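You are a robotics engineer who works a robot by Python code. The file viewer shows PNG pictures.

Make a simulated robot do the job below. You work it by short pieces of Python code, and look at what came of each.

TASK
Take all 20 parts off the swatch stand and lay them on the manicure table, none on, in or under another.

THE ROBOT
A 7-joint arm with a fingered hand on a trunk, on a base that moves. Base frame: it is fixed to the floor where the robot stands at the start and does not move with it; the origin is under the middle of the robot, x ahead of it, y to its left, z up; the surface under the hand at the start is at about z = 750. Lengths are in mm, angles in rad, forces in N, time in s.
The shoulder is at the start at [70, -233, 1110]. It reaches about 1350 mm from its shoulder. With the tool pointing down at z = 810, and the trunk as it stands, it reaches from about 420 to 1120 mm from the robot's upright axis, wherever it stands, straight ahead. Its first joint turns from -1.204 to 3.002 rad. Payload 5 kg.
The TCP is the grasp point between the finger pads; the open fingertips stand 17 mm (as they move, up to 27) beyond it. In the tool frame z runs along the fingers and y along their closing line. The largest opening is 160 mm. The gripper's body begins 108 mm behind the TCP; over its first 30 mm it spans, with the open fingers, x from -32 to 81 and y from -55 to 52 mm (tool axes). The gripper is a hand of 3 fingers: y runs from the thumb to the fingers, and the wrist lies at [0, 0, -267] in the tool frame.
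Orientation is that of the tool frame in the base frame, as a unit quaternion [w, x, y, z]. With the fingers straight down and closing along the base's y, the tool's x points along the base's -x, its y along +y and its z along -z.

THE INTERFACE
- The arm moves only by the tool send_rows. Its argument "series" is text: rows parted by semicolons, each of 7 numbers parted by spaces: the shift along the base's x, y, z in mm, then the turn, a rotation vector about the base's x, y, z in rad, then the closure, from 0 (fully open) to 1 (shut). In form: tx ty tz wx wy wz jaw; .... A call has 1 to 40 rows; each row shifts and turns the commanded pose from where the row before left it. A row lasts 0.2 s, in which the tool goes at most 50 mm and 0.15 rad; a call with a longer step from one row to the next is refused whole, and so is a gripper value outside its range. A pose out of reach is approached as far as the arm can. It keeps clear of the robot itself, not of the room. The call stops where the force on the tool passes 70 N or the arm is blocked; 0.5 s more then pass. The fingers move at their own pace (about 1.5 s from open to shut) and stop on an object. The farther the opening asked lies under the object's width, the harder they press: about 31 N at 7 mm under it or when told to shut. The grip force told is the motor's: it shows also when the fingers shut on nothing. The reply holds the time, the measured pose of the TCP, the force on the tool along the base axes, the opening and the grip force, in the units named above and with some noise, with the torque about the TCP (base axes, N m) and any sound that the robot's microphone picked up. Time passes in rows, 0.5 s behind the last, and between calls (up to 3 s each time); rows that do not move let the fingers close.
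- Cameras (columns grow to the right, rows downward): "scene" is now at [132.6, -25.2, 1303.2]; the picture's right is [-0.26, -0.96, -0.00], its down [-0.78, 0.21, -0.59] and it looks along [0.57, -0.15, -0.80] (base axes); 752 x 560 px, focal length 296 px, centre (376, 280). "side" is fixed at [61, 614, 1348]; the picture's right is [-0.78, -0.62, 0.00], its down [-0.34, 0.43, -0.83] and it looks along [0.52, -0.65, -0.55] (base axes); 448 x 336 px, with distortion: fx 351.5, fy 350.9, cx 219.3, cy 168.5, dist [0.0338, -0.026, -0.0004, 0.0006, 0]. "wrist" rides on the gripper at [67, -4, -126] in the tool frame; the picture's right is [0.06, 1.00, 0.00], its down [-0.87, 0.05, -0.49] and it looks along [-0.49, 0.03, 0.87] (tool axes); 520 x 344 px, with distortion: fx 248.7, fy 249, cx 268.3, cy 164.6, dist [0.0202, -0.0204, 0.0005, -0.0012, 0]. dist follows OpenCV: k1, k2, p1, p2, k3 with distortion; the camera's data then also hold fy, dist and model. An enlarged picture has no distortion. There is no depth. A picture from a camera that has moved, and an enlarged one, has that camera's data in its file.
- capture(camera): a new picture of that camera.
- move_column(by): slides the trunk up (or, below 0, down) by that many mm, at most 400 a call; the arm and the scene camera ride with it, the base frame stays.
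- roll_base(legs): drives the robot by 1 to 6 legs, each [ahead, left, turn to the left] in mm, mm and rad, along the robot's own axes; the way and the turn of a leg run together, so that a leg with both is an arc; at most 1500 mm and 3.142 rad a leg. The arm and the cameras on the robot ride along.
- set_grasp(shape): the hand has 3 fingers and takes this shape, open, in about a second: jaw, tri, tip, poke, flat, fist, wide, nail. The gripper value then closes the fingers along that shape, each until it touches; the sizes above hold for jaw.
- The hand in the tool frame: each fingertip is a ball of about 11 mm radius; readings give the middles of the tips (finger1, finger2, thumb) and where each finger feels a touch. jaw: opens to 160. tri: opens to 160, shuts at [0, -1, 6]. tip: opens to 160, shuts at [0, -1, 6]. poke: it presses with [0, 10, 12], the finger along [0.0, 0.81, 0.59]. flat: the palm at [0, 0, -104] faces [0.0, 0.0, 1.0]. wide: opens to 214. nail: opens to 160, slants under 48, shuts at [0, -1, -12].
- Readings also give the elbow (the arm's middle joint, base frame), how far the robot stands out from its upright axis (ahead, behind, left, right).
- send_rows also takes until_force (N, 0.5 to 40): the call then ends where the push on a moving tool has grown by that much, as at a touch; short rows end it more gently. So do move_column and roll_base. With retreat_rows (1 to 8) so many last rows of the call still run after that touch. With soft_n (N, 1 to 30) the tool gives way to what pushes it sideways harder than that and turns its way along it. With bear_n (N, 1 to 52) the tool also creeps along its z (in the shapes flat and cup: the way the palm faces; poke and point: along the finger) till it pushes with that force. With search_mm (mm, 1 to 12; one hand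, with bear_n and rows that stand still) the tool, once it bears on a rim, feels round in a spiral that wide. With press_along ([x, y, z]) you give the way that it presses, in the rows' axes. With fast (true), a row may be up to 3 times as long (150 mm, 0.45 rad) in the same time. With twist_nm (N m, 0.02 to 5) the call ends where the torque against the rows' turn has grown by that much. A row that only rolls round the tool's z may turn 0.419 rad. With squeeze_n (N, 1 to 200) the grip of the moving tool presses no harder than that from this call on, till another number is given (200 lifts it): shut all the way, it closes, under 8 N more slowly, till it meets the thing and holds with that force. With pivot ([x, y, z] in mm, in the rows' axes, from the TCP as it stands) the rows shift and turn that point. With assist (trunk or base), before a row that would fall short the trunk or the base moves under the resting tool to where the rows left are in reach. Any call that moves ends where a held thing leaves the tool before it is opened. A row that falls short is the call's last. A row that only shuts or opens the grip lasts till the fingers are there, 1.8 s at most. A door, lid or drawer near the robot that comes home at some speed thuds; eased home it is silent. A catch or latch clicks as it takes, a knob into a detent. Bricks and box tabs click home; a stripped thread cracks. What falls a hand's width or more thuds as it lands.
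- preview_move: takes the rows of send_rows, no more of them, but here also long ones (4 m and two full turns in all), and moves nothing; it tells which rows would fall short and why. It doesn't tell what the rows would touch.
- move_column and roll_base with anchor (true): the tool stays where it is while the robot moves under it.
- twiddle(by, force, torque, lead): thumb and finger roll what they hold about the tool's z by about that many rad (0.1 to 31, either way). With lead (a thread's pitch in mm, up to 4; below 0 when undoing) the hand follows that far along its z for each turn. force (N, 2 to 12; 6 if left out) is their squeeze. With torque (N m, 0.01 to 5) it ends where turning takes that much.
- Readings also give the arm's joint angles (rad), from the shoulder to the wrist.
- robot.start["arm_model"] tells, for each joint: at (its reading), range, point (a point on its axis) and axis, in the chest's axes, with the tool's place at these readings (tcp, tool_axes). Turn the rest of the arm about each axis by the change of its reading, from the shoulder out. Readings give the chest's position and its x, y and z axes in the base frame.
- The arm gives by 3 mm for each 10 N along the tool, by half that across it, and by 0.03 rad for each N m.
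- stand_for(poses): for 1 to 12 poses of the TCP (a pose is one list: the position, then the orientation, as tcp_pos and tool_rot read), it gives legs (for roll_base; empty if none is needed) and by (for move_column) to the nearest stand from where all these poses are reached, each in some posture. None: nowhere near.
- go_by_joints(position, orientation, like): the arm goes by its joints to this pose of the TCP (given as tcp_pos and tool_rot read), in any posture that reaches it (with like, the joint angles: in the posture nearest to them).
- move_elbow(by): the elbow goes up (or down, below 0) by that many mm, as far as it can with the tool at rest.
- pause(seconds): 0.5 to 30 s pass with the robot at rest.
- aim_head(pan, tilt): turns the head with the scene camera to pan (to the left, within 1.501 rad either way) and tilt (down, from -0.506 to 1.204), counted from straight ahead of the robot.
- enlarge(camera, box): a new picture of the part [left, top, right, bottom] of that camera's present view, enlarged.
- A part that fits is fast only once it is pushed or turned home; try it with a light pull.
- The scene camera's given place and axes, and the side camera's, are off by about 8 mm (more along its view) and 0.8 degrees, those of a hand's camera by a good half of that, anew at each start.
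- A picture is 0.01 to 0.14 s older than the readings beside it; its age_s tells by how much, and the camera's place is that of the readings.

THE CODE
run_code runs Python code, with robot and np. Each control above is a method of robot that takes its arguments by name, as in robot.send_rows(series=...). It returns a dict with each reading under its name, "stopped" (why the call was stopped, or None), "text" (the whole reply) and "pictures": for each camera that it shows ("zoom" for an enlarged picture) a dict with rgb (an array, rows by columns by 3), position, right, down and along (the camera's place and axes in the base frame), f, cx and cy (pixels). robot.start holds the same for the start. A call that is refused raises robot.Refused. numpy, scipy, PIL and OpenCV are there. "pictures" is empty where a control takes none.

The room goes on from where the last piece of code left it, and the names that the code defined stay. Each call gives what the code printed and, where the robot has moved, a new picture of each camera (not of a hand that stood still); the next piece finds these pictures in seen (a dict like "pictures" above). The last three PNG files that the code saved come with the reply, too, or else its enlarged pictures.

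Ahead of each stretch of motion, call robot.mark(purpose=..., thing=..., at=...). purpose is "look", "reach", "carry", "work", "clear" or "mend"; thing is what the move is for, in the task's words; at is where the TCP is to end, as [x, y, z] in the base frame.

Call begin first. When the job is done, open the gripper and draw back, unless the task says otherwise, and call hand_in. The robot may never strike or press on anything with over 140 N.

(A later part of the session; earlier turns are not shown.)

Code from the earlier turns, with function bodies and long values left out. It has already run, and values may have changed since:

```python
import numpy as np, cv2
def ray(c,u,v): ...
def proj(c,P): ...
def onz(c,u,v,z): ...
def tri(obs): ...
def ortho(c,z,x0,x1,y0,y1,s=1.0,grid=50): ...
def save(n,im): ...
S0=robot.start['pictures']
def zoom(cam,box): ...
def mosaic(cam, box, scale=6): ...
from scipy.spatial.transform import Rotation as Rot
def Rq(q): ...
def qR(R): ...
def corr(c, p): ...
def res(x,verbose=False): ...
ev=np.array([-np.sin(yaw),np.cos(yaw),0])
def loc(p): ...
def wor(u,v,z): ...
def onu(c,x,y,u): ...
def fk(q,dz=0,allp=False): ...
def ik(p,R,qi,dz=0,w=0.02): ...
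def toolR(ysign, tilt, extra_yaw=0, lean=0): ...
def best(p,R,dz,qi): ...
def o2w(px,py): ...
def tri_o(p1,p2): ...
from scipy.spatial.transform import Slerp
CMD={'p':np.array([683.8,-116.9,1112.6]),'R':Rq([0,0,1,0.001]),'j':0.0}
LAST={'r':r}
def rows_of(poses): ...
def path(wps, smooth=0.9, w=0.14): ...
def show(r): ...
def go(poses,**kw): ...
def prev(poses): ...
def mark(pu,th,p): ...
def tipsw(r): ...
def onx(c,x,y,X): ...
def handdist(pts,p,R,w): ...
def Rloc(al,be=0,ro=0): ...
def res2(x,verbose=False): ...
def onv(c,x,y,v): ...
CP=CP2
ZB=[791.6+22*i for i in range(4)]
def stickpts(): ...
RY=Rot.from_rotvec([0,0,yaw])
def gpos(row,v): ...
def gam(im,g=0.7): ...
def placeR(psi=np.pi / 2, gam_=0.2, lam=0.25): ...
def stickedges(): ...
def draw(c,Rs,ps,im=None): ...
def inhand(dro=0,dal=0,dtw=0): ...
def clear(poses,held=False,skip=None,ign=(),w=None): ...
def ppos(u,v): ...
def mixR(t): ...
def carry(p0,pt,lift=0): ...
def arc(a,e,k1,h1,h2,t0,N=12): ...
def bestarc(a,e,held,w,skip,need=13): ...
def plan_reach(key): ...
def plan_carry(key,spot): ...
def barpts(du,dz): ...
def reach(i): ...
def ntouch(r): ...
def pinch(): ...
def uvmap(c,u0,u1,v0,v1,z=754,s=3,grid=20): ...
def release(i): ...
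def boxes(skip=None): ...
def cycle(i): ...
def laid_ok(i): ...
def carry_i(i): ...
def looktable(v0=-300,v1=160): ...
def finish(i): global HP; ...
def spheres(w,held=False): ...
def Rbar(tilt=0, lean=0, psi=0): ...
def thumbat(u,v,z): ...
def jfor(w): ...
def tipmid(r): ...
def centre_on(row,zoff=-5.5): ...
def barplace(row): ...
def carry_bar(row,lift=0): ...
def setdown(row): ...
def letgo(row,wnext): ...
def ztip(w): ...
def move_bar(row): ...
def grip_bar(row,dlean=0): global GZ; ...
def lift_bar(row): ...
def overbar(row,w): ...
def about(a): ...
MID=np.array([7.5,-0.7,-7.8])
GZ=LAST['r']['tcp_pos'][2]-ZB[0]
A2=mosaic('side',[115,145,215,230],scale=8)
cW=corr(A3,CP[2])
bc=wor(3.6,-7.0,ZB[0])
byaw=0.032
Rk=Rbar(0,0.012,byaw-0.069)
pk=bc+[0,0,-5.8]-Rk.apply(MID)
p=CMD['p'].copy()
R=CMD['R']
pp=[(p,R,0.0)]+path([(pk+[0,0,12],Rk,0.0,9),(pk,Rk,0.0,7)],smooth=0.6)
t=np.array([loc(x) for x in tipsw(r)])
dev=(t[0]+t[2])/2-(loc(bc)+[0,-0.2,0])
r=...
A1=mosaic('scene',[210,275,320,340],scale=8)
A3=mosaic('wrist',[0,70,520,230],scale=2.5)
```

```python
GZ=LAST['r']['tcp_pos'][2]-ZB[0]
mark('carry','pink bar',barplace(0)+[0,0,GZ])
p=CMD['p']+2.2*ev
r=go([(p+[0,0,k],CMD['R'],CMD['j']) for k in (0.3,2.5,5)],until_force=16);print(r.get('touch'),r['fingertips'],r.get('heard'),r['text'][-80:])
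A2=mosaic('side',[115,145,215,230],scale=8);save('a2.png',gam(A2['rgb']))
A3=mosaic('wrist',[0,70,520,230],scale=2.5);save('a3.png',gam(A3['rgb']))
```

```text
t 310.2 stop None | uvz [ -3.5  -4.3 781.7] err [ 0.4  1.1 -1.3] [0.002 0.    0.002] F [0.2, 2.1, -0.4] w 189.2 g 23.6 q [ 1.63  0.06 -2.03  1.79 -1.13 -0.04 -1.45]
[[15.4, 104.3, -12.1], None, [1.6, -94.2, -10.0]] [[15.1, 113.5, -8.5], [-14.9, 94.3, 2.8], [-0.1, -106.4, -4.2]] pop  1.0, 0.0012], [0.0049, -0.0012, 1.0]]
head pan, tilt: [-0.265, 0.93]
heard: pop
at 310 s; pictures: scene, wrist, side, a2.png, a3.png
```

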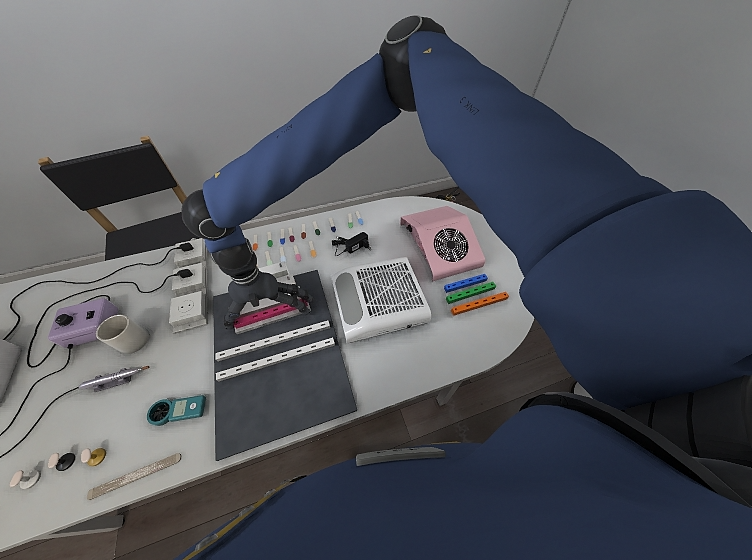

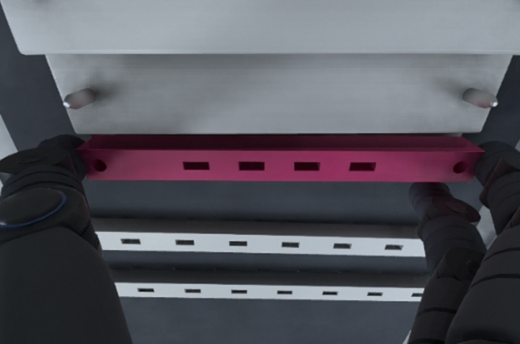

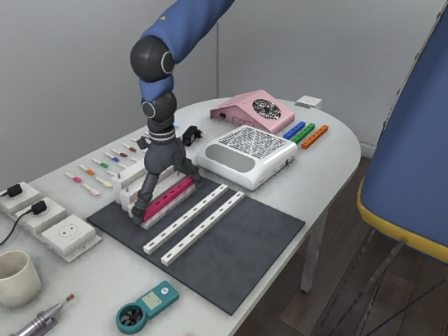

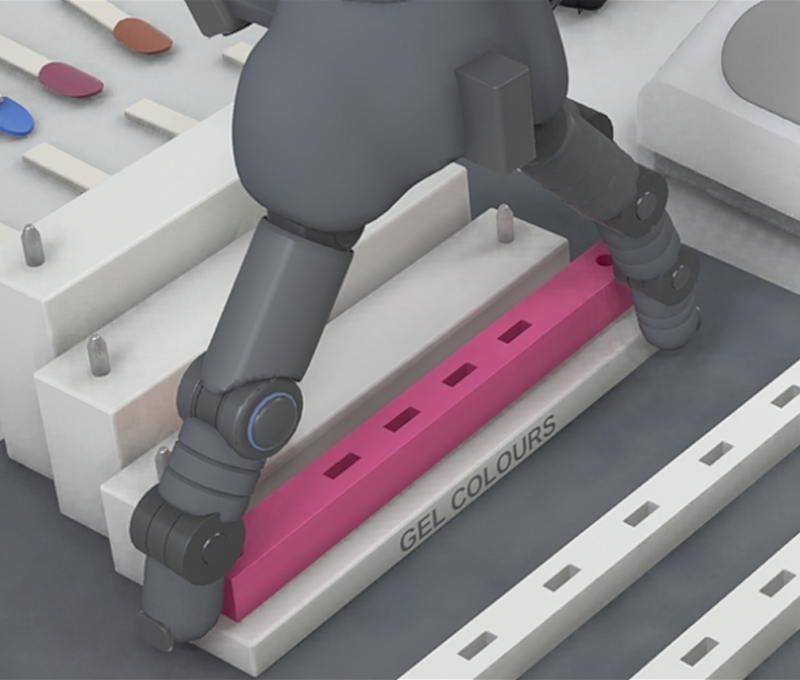

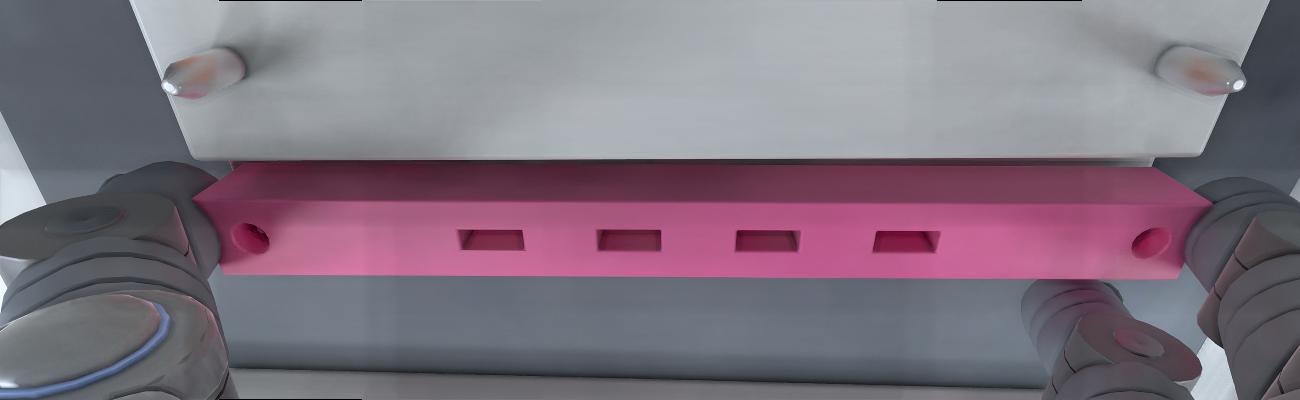

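```python
p=CMD['p']+0.8*ev
r=go([(p+[0,0,k],CMD['R'],CMD['j']) for k in (3,9,15,20,23)],until_force=10);print(r.get('touch'),r['fingertips'],r.get('heard'))
A2=mosaic('side',[115,140,215,225],scale=8);save('a2.png',gam(A2['rgb']))
A3=mosaic('wrist',[0,70,520,230],scale=2.5);save('a3.png',gam(A3['rgb']))
```

```text
t 311.8 stop None | uvz [ -3.4  -4.2 805.5] err [ 0.5  0.4 -0.5] [0.002 0.    0.002] F [-0.4, -0.4, 0.1] w 182.1 g 10.2 q [ 1.66  0.07 -2.    1.81 -1.15 -0.02 -1.44]
[[15.5, 106.2, -12.0], None, [1.6, -92.7, -7.5]] [[14.3, 115.1, -9.2], [-14.8, 81.6, 8.6], [0.1, -104.2, -2.9]] None
at 312 s; pictures: scene, wrist, side, a2.png, a3.png
```

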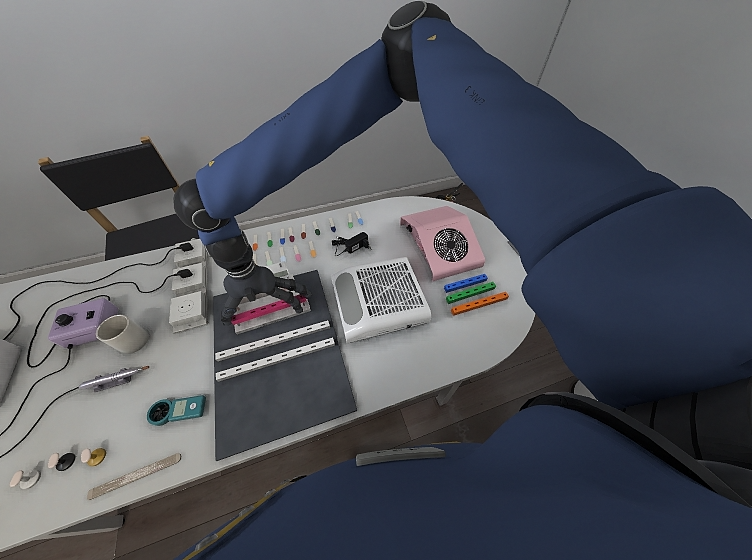

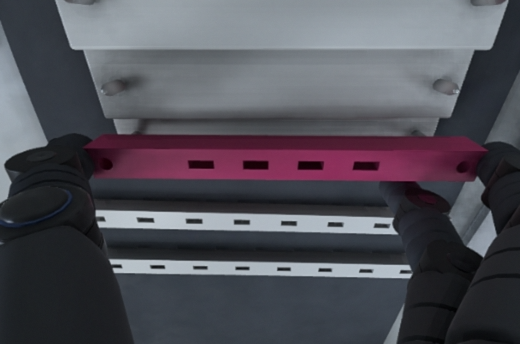

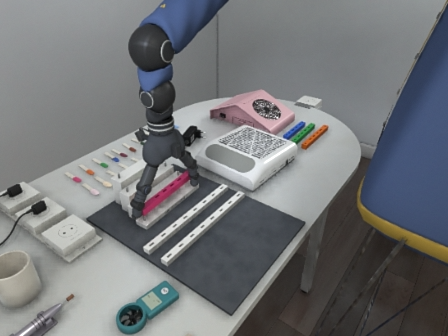

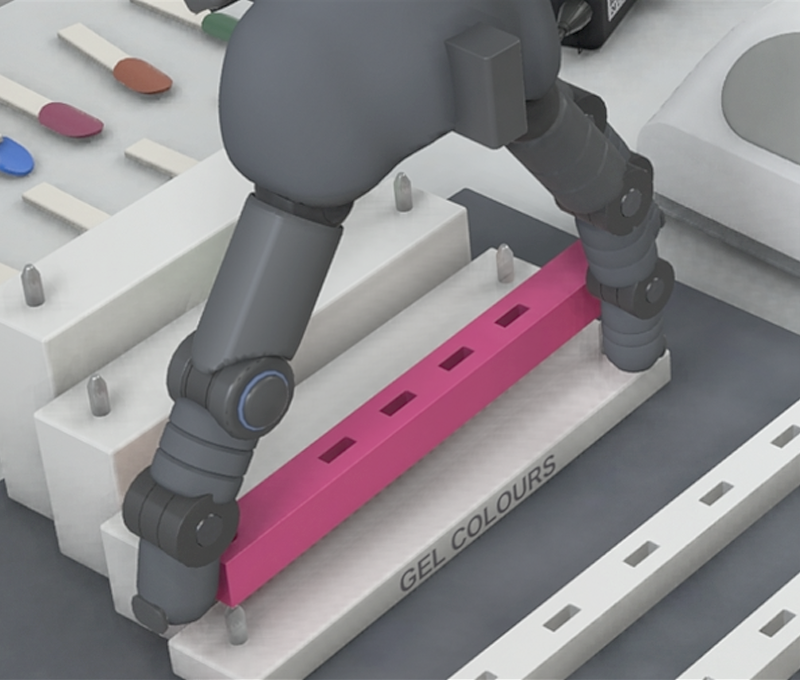

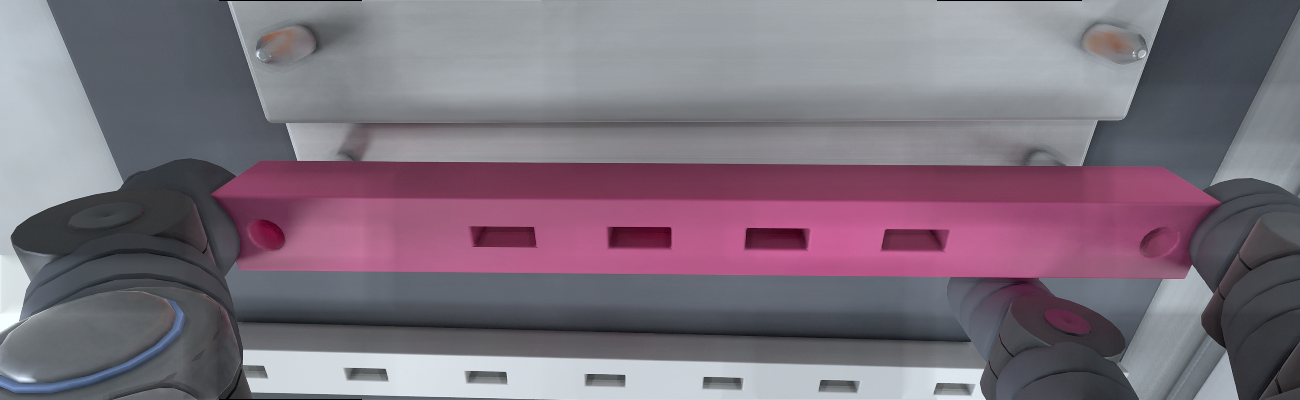

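```python
A3=mosaic('wrist',[0,70,520,230],scale=2.5);save('a3.png',gam(A3['rgb']))
j=CMD['j'];R0=CMD['R'];p=CMD['p'].copy()
Re=Rbar(-0.14,0.02,-0.069)
BARC=np.array([7.5,6.5,-0.7])   # middle of the bar in the tool frame
def at(u,v,zb,R): return wor(u,v,zb+9)-R.apply(BARC)
Rmid=Slerp([0,1],Rot.concatenate([R0,Re]))
pt=at(-192,-588,750.5+6,Re)
w=[(p+RY.apply([-25,0,8]),R0,j,22),(at(-150,-30,802,Rmid(0.15)),Rmid(0.15),j,45),(at(-205,-150,792,Rmid(0.3)),Rmid(0.3),j,46),(at(-205,-480,786,Rmid(0.8)),Rmid(0.8),j,46),(pt+[0,0,20],Re,j,40),(pt+[0,0,6],Re,j,14)]
pp=path(w,smooth=1.2);print(len(pp));pv=prev(pp)
for P_,R_,_ in pp:print([loc(P_+R_.apply(t)).round(0).tolist() for t in ([14.3,115,-9],[-15,82,8.6],[0,-104,-3])])
```

```text
21
every row is in reach
fingertips at the last pose, as now bent (base frame): [[465.0, -559.0, 780.0], [433.0, -525.0, 766.0], [453.0, -340.0, 771.0]]
[[4.0, -120.0, 817.0], [-24.0, -86.0, 799.0], [-3.0, 99.0, 809.0]]
[[-9.0, -120.0, 820.0], [-37.0, -86.0, 802.0], [-15.0, 99.0, 811.0]]
[[-37.0, -123.0, 823.0], [-65.0, -89.0, 805.0], [-43.0, 96.0, 814.0]]
[[-78.0, -129.0, 823.0], [-106.0, -95.0, 805.0], [-84.0, 91.0, 814.0]]
[[-120.0, -138.0, 821.0], [-148.0, -104.0, 804.0], [-125.0, 81.0, 813.0]]
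[[-152.0, -160.0, 819.0], [-180.0, -126.0, 802.0], [-157.0, 59.0, 810.0]]
[[-174.0, -197.0, 816.0], [-202.0, -163.0, 799.0], [-179.0, 22.0, 807.0]]
[[-191.0, -238.0, 813.0], [-220.0, -204.0, 796.0], [-196.0, -19.0, 804.0]]
[[-201.0, -282.0, 810.0], [-229.0, -248.0, 794.0], [-205.0, -62.0, 802.0]]
[[-203.0, -327.0, 809.0], [-232.0, -293.0, 793.0], [-207.0, -107.0, 801.0]]
[[-203.0, -372.0, 808.0], [-232.0, -338.0, 792.0], [-207.0, -153.0, 800.0]]
[[-203.0, -418.0, 808.0], [-232.0, -383.0, 792.0], [-206.0, -198.0, 799.0]]
[[-204.0, -463.0, 807.0], [-232.0, -429.0, 791.0], [-206.0, -244.0, 798.0]]
[[-204.0, -508.0, 806.0], [-233.0, -474.0, 791.0], [-206.0, -289.0, 798.0]]
[[-204.0, -554.0, 805.0], [-233.0, -519.0, 790.0], [-205.0, -334.0, 797.0]]
[[-202.0, -597.0, 803.0], [-231.0, -562.0, 788.0], [-203.0, -377.0, 795.0]]
[[-198.0, -637.0, 800.0], [-228.0, -602.0, 786.0], [-199.0, -417.0, 792.0]]
[[-194.0, -672.0, 796.0], [-224.0, -637.0, 782.0], [-195.0, -453.0, 787.0]]
[[-192.0, -692.0, 789.0], [-221.0, -657.0, 775.0], [-192.0, -473.0, 780.0]]
[[-192.0, -696.0, 782.0], [-221.0, -662.0, 769.0], [-191.0, -477.0, 774.0]]
[[-192.0, -697.0, 781.0], [-221.0, -662.0, 767.0], [-191.0, -477.0, 773.0]]
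at 312 s; pictures: scene, wrist, side, a3.png
```

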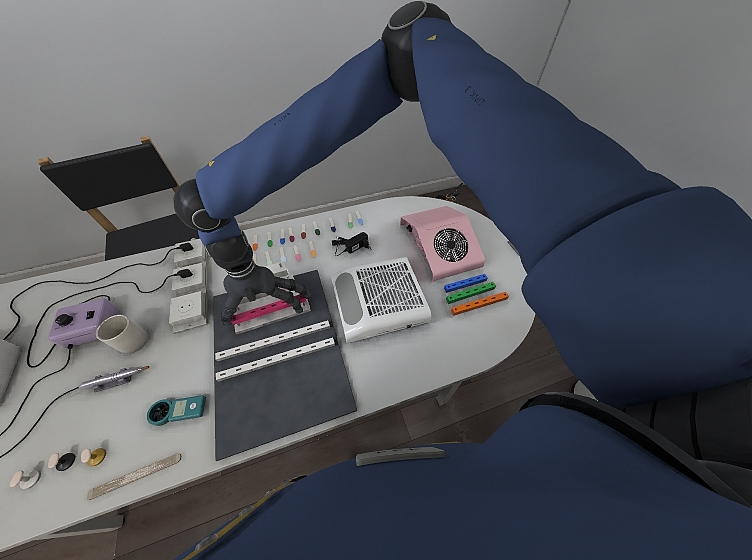

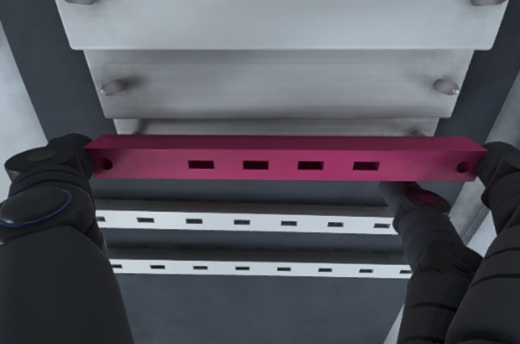

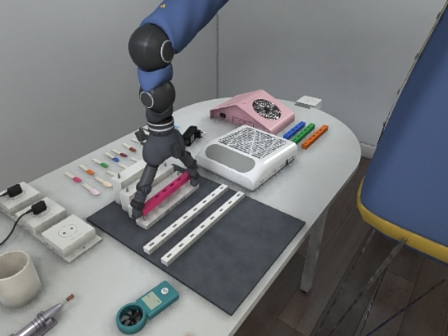

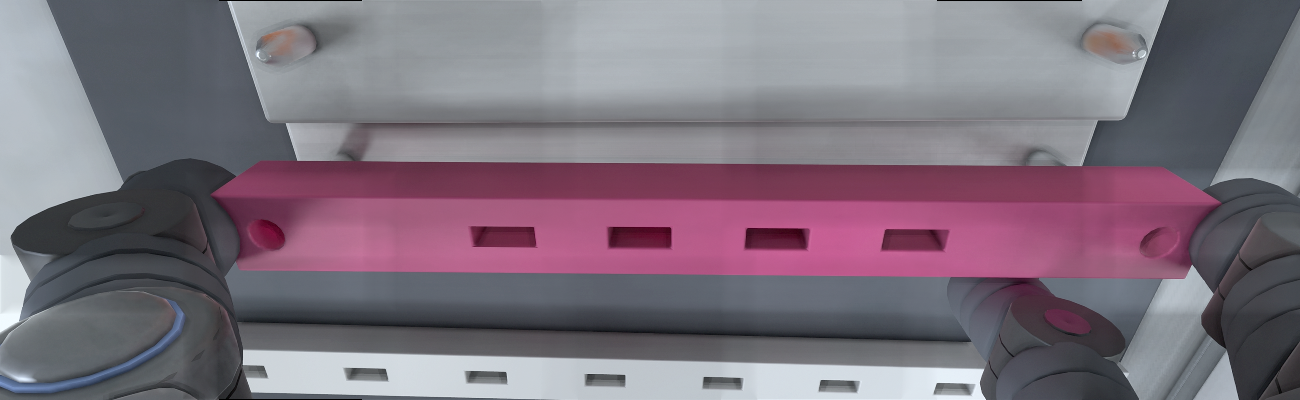

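```python
w[1]=(at(-175,-15,802,Rmid(0.15)),Rmid(0.15),j,45)
pp=path(w,smooth=1.2);pv=robot.preview_move(series=rows_of(pp))['text'];assert pv.startswith('every row'),pv
mark('carry','pink bar',pt)
r=go(pp);print(r.get('touch'),r['fingertips'],r.get('heard'),[loc(x).round(1).tolist() for x in tipsw(r)])
if not r['stopped'] and ntouch(r)>=2:
    p=CMD['p'].copy()
    r=go([(p-[0,0,k],CMD['R'],CMD['j']) for k in (2.5,4.5,6.5,8.5,10.5,12)],until_force=2.5);print(r.get('touch'),r['fingertips'],[loc(x).round(1).tolist() for x in tipsw(r)])
A1=mosaic('scene',[420,255,540,350],scale=7);save('a1.png',gam(A1['rgb']))
```

```text
t 317.4 stop None | uvz [-199.3 -580.2  770.7] err [-0.3  0.7 -1. ] [ 0.003 -0.002  0.001] F [-0.9, 0.3, -1.3] w 181.1 g 7.8 q [ 1.7   1.23 -2.21  2.22 -1.23 -0.17 -2.18]
[[14.8, 104.9, -9.1], None, [1.7, -93.8, -6.9]] [[15.3, 113.0, -8.0], [-15.2, 84.9, 7.1], [0.3, -105.8, -3.7]] None [[-190.7, -694.0, 778.4], [-221.0, -663.9, 767.2], [-191.3, -474.7, 772.5]]
t 319.2 stop stopped in row 6: the force on the tool changed by as much as was asked; the commanded pose now lies on the row's line, as far along as the tool got | uvz [-198.  -580.1  763.4] err [0. 0. 0.] [0. 0. 0.] F [0.3, 0.6, 0.2] w 189.0 g 3.1 q [ 1.68  1.22 -2.21  2.21 -1.21 -0.18 -2.19]
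[[15.3, 104.0, -9.3], None, [1.2, -94.0, -8.2]] [[14.9, 114.3, -8.8], [-14.5, 96.7, 1.5], [0.0, -105.8, -4.0]] [[-189.7, -695.1, 772.0], [-219.0, -675.6, 765.6], [-190.3, -474.5, 765.6]]
at 319 s; pictures: scene, wrist, side, a1.png
```

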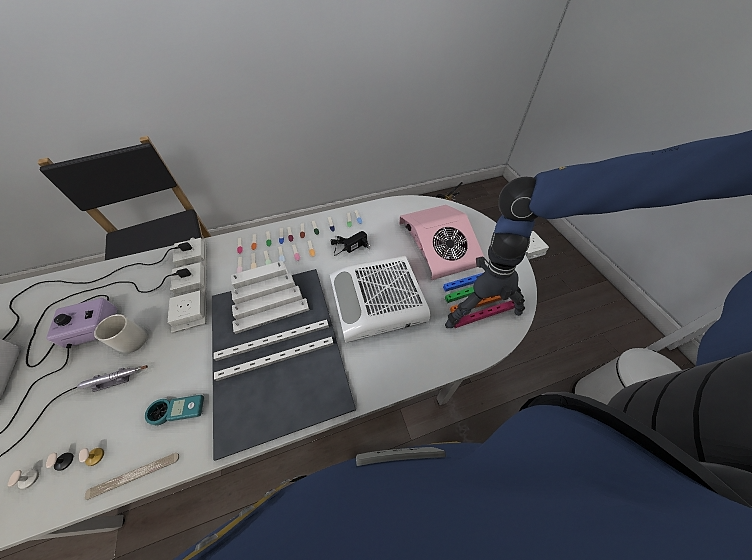

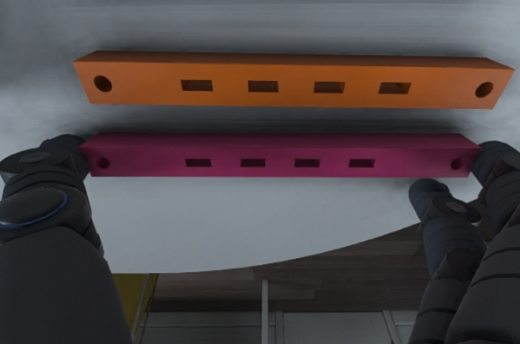

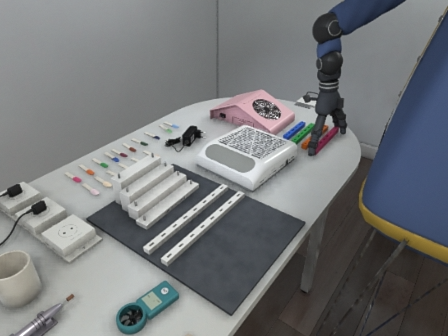

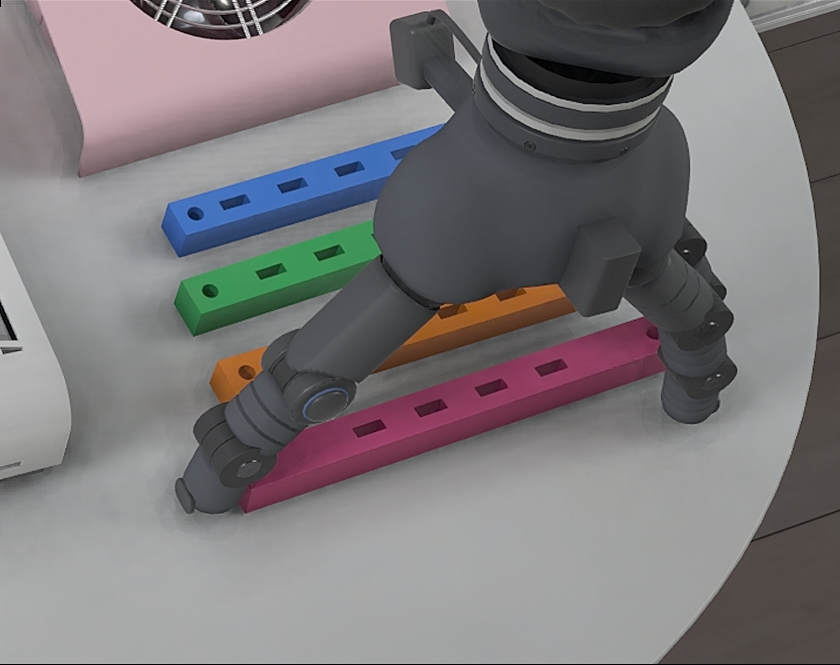

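```python
p=CMD['p'].copy();R=CMD['R'];end=p-3*ev+[0,0,190]
mark('clear','pink bar',end)
CMD['j']=0.0
pp=[(p,R,0.0),(p-2.5*ev+[0,0,2],R,0.0),(p-3*ev+[0,0,12],R,0.0),(p-3*ev+[0,0,35],R,0.0)]+[(p-3*ev+RY.apply([k*0.25,0,35+k]),Slerp([0,1],Rot.concatenate([R,Rbar(0.05,0,-0.069)]))(k/150),0.0) for k in (40,85,125,145,150)]
pv=robot.preview_move(series=rows_of(pp))['text'];print(pv)
mark('clear','pink bar',pp[-1][0])
r=go(pp,squeeze_n=200);print(r.get('heard'))
F1=mosaic('scene',[200,190,400,350],scale=5);save('a1.png',gam(F1['rgb'],0.85))
F2=mosaic('wrist',[60,20,470,300],scale=2.2);save('a2.png',gam(F2['rgb']))
F3=mosaic('side',[40,100,350,290],scale=3.6);save('a3.png',gam(F3['rgb'],0.85))
```

```text
every row is in reach
fingertips at the last pose, as now bent (base frame): [[501.0, -558.0, 957.0], [471.0, -542.0, 945.0], [490.0, -339.0, 951.0]]
t 322.2 stop None | uvz [-160.4 -581.4  947.5] err [-0.   1.7 -0.9] [-0.002  0.002 -0.002] F [0.3, 0.7, -0.1] w 213.7 g 0.0 q [ 2.02  1.36 -2.07  2.39 -1.45 -0.02 -2.11]
None
at 322 s; pictures: scene, wrist, side, a1.png, a2.png, a3.png
```

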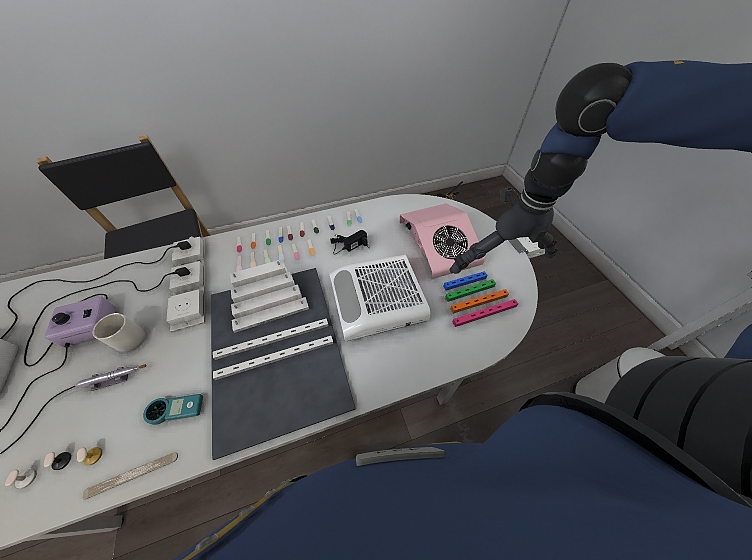

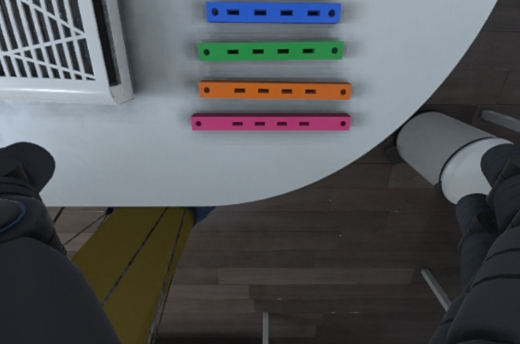

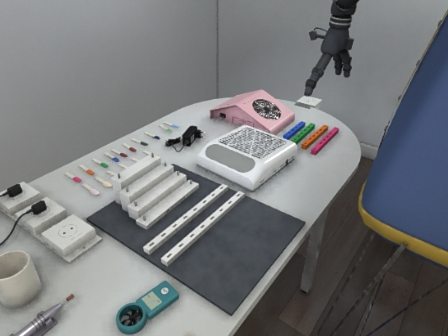

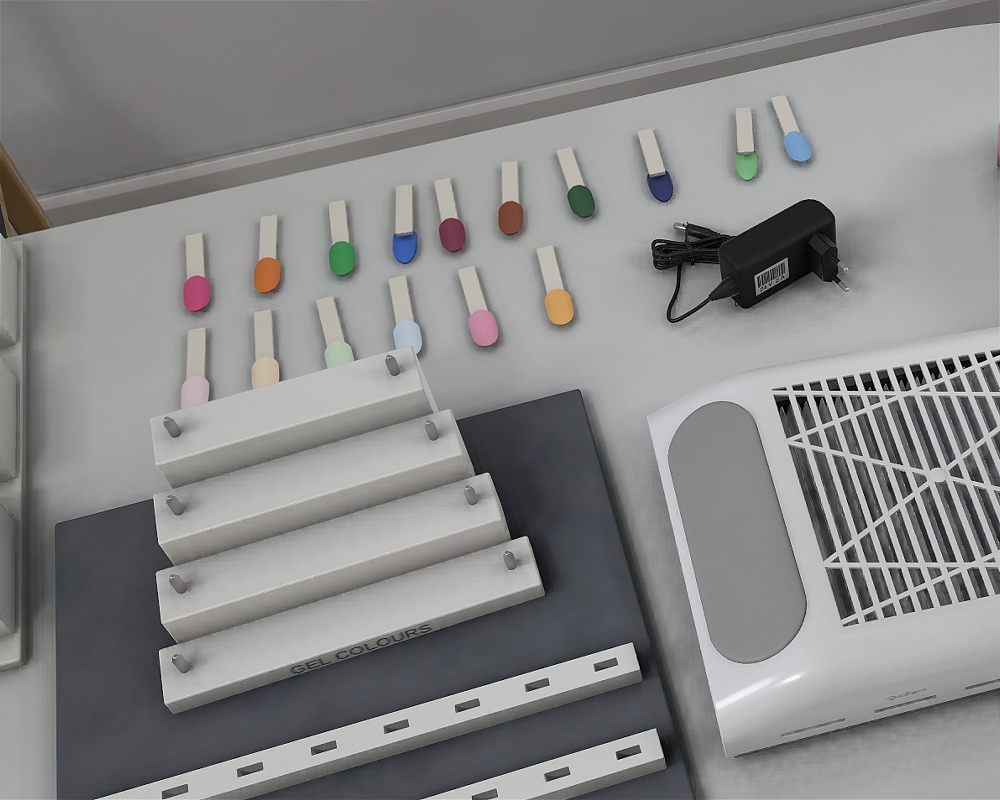

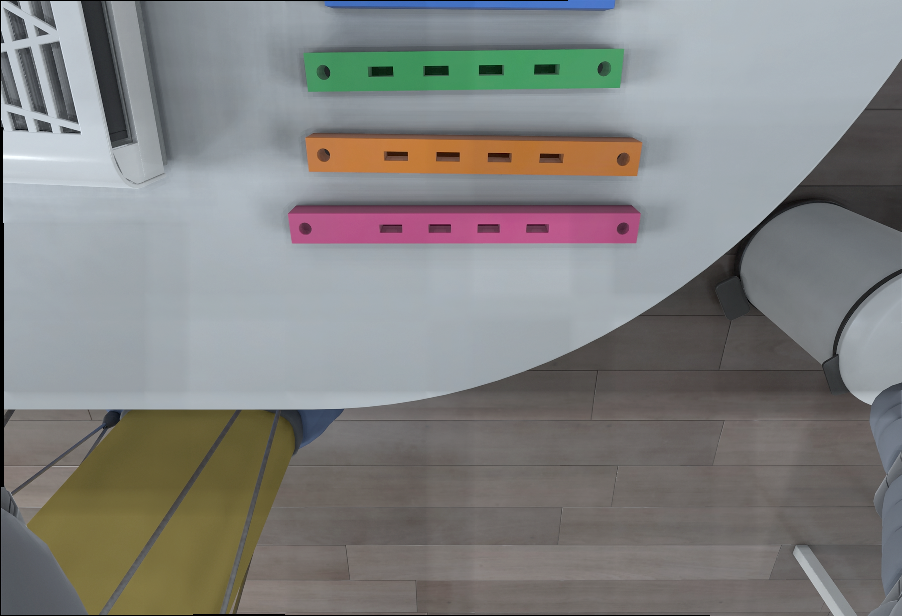

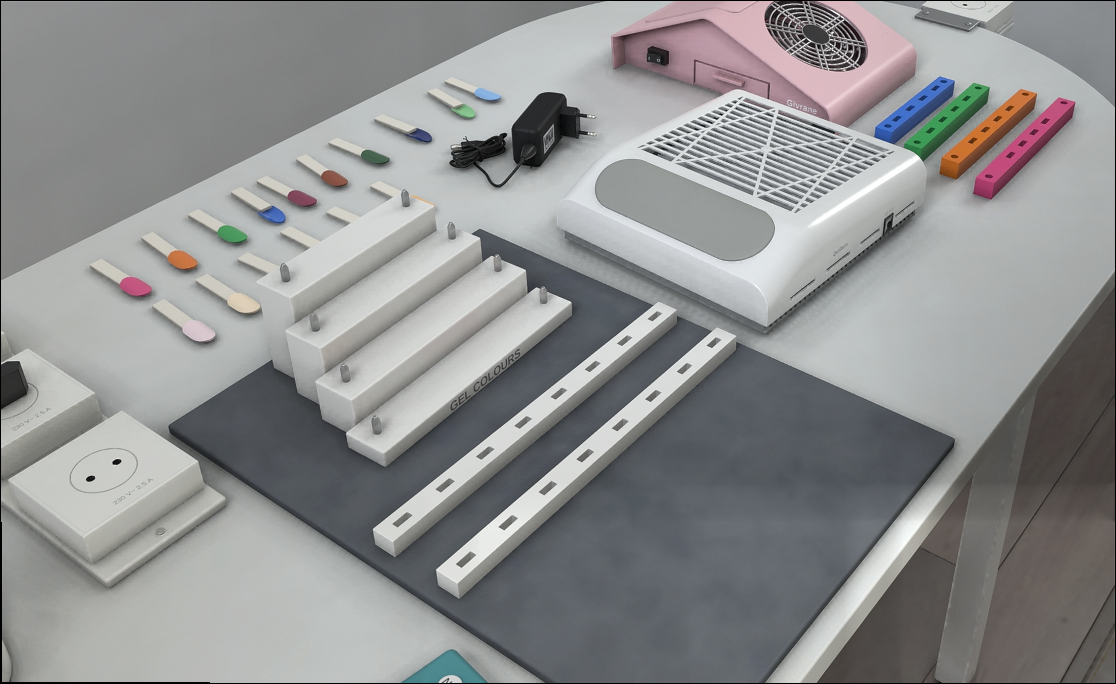

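```python
cS=corr(F1,CP[0]);cD=corr(F3,CP[1])
for nm,a_,b_,ref in [('front left peg',(177,657),(376,417),(0,91)),('front right peg',(508,553),(543,288),(0,-91)),('back left peg',(167,420),(284,264),(108,61)),('back right peg',(390,357),(405,191),(108,-61))]:
    p,e=tri([(cS,*a_),(cD,*b_)]);print(nm,(loc(p)[:2]-ref).round(1),e)
now=robot.capture(camera='side')['pictures']['side']['rgb'].astype(float);old=S0['side']['rgb'].astype(float)
d=np.abs(cv2.GaussianBlur(now,(0,0),1)/now.mean()-cv2.GaussianBlur(old,(0,0),1)/old.mean()).max(2)
save('a1.png',cv2.resize(np.clip(d*400,0,255).astype(np.uint8),None,fx=2,fy=2))
```

```text
front left peg [-0.3 -9.5] [0.5, 0.5]
front right peg [ 6.6 -9.5] [0.4, 0.4]
back left peg [-0.4 -5.6] [0.5, 0.5]
back right peg [ 4.9 -6. ] [0.0, 0.0]
at 322 s; pictures: a1.png
```

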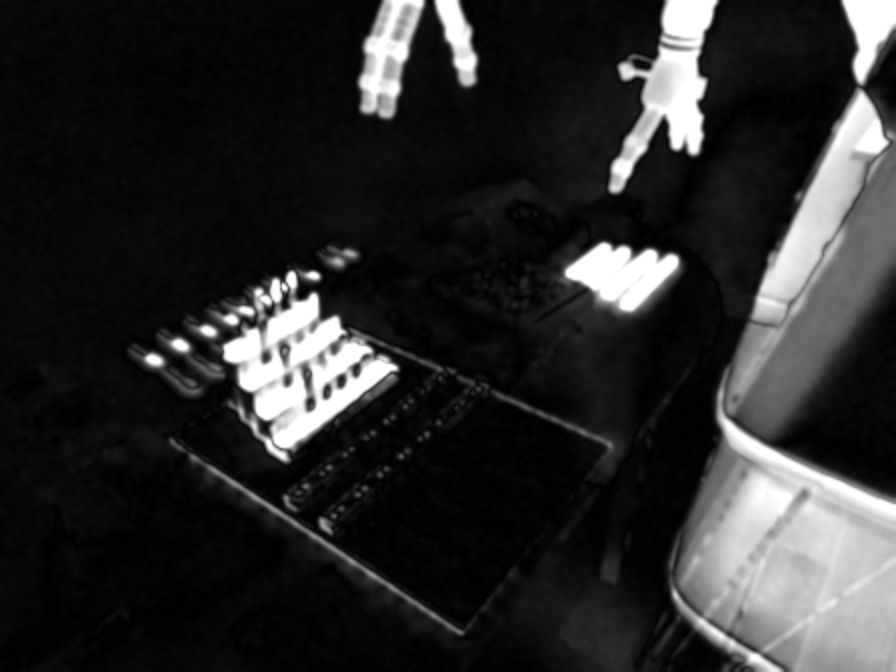

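Request:
hand_in()

```text
Handed in.
```

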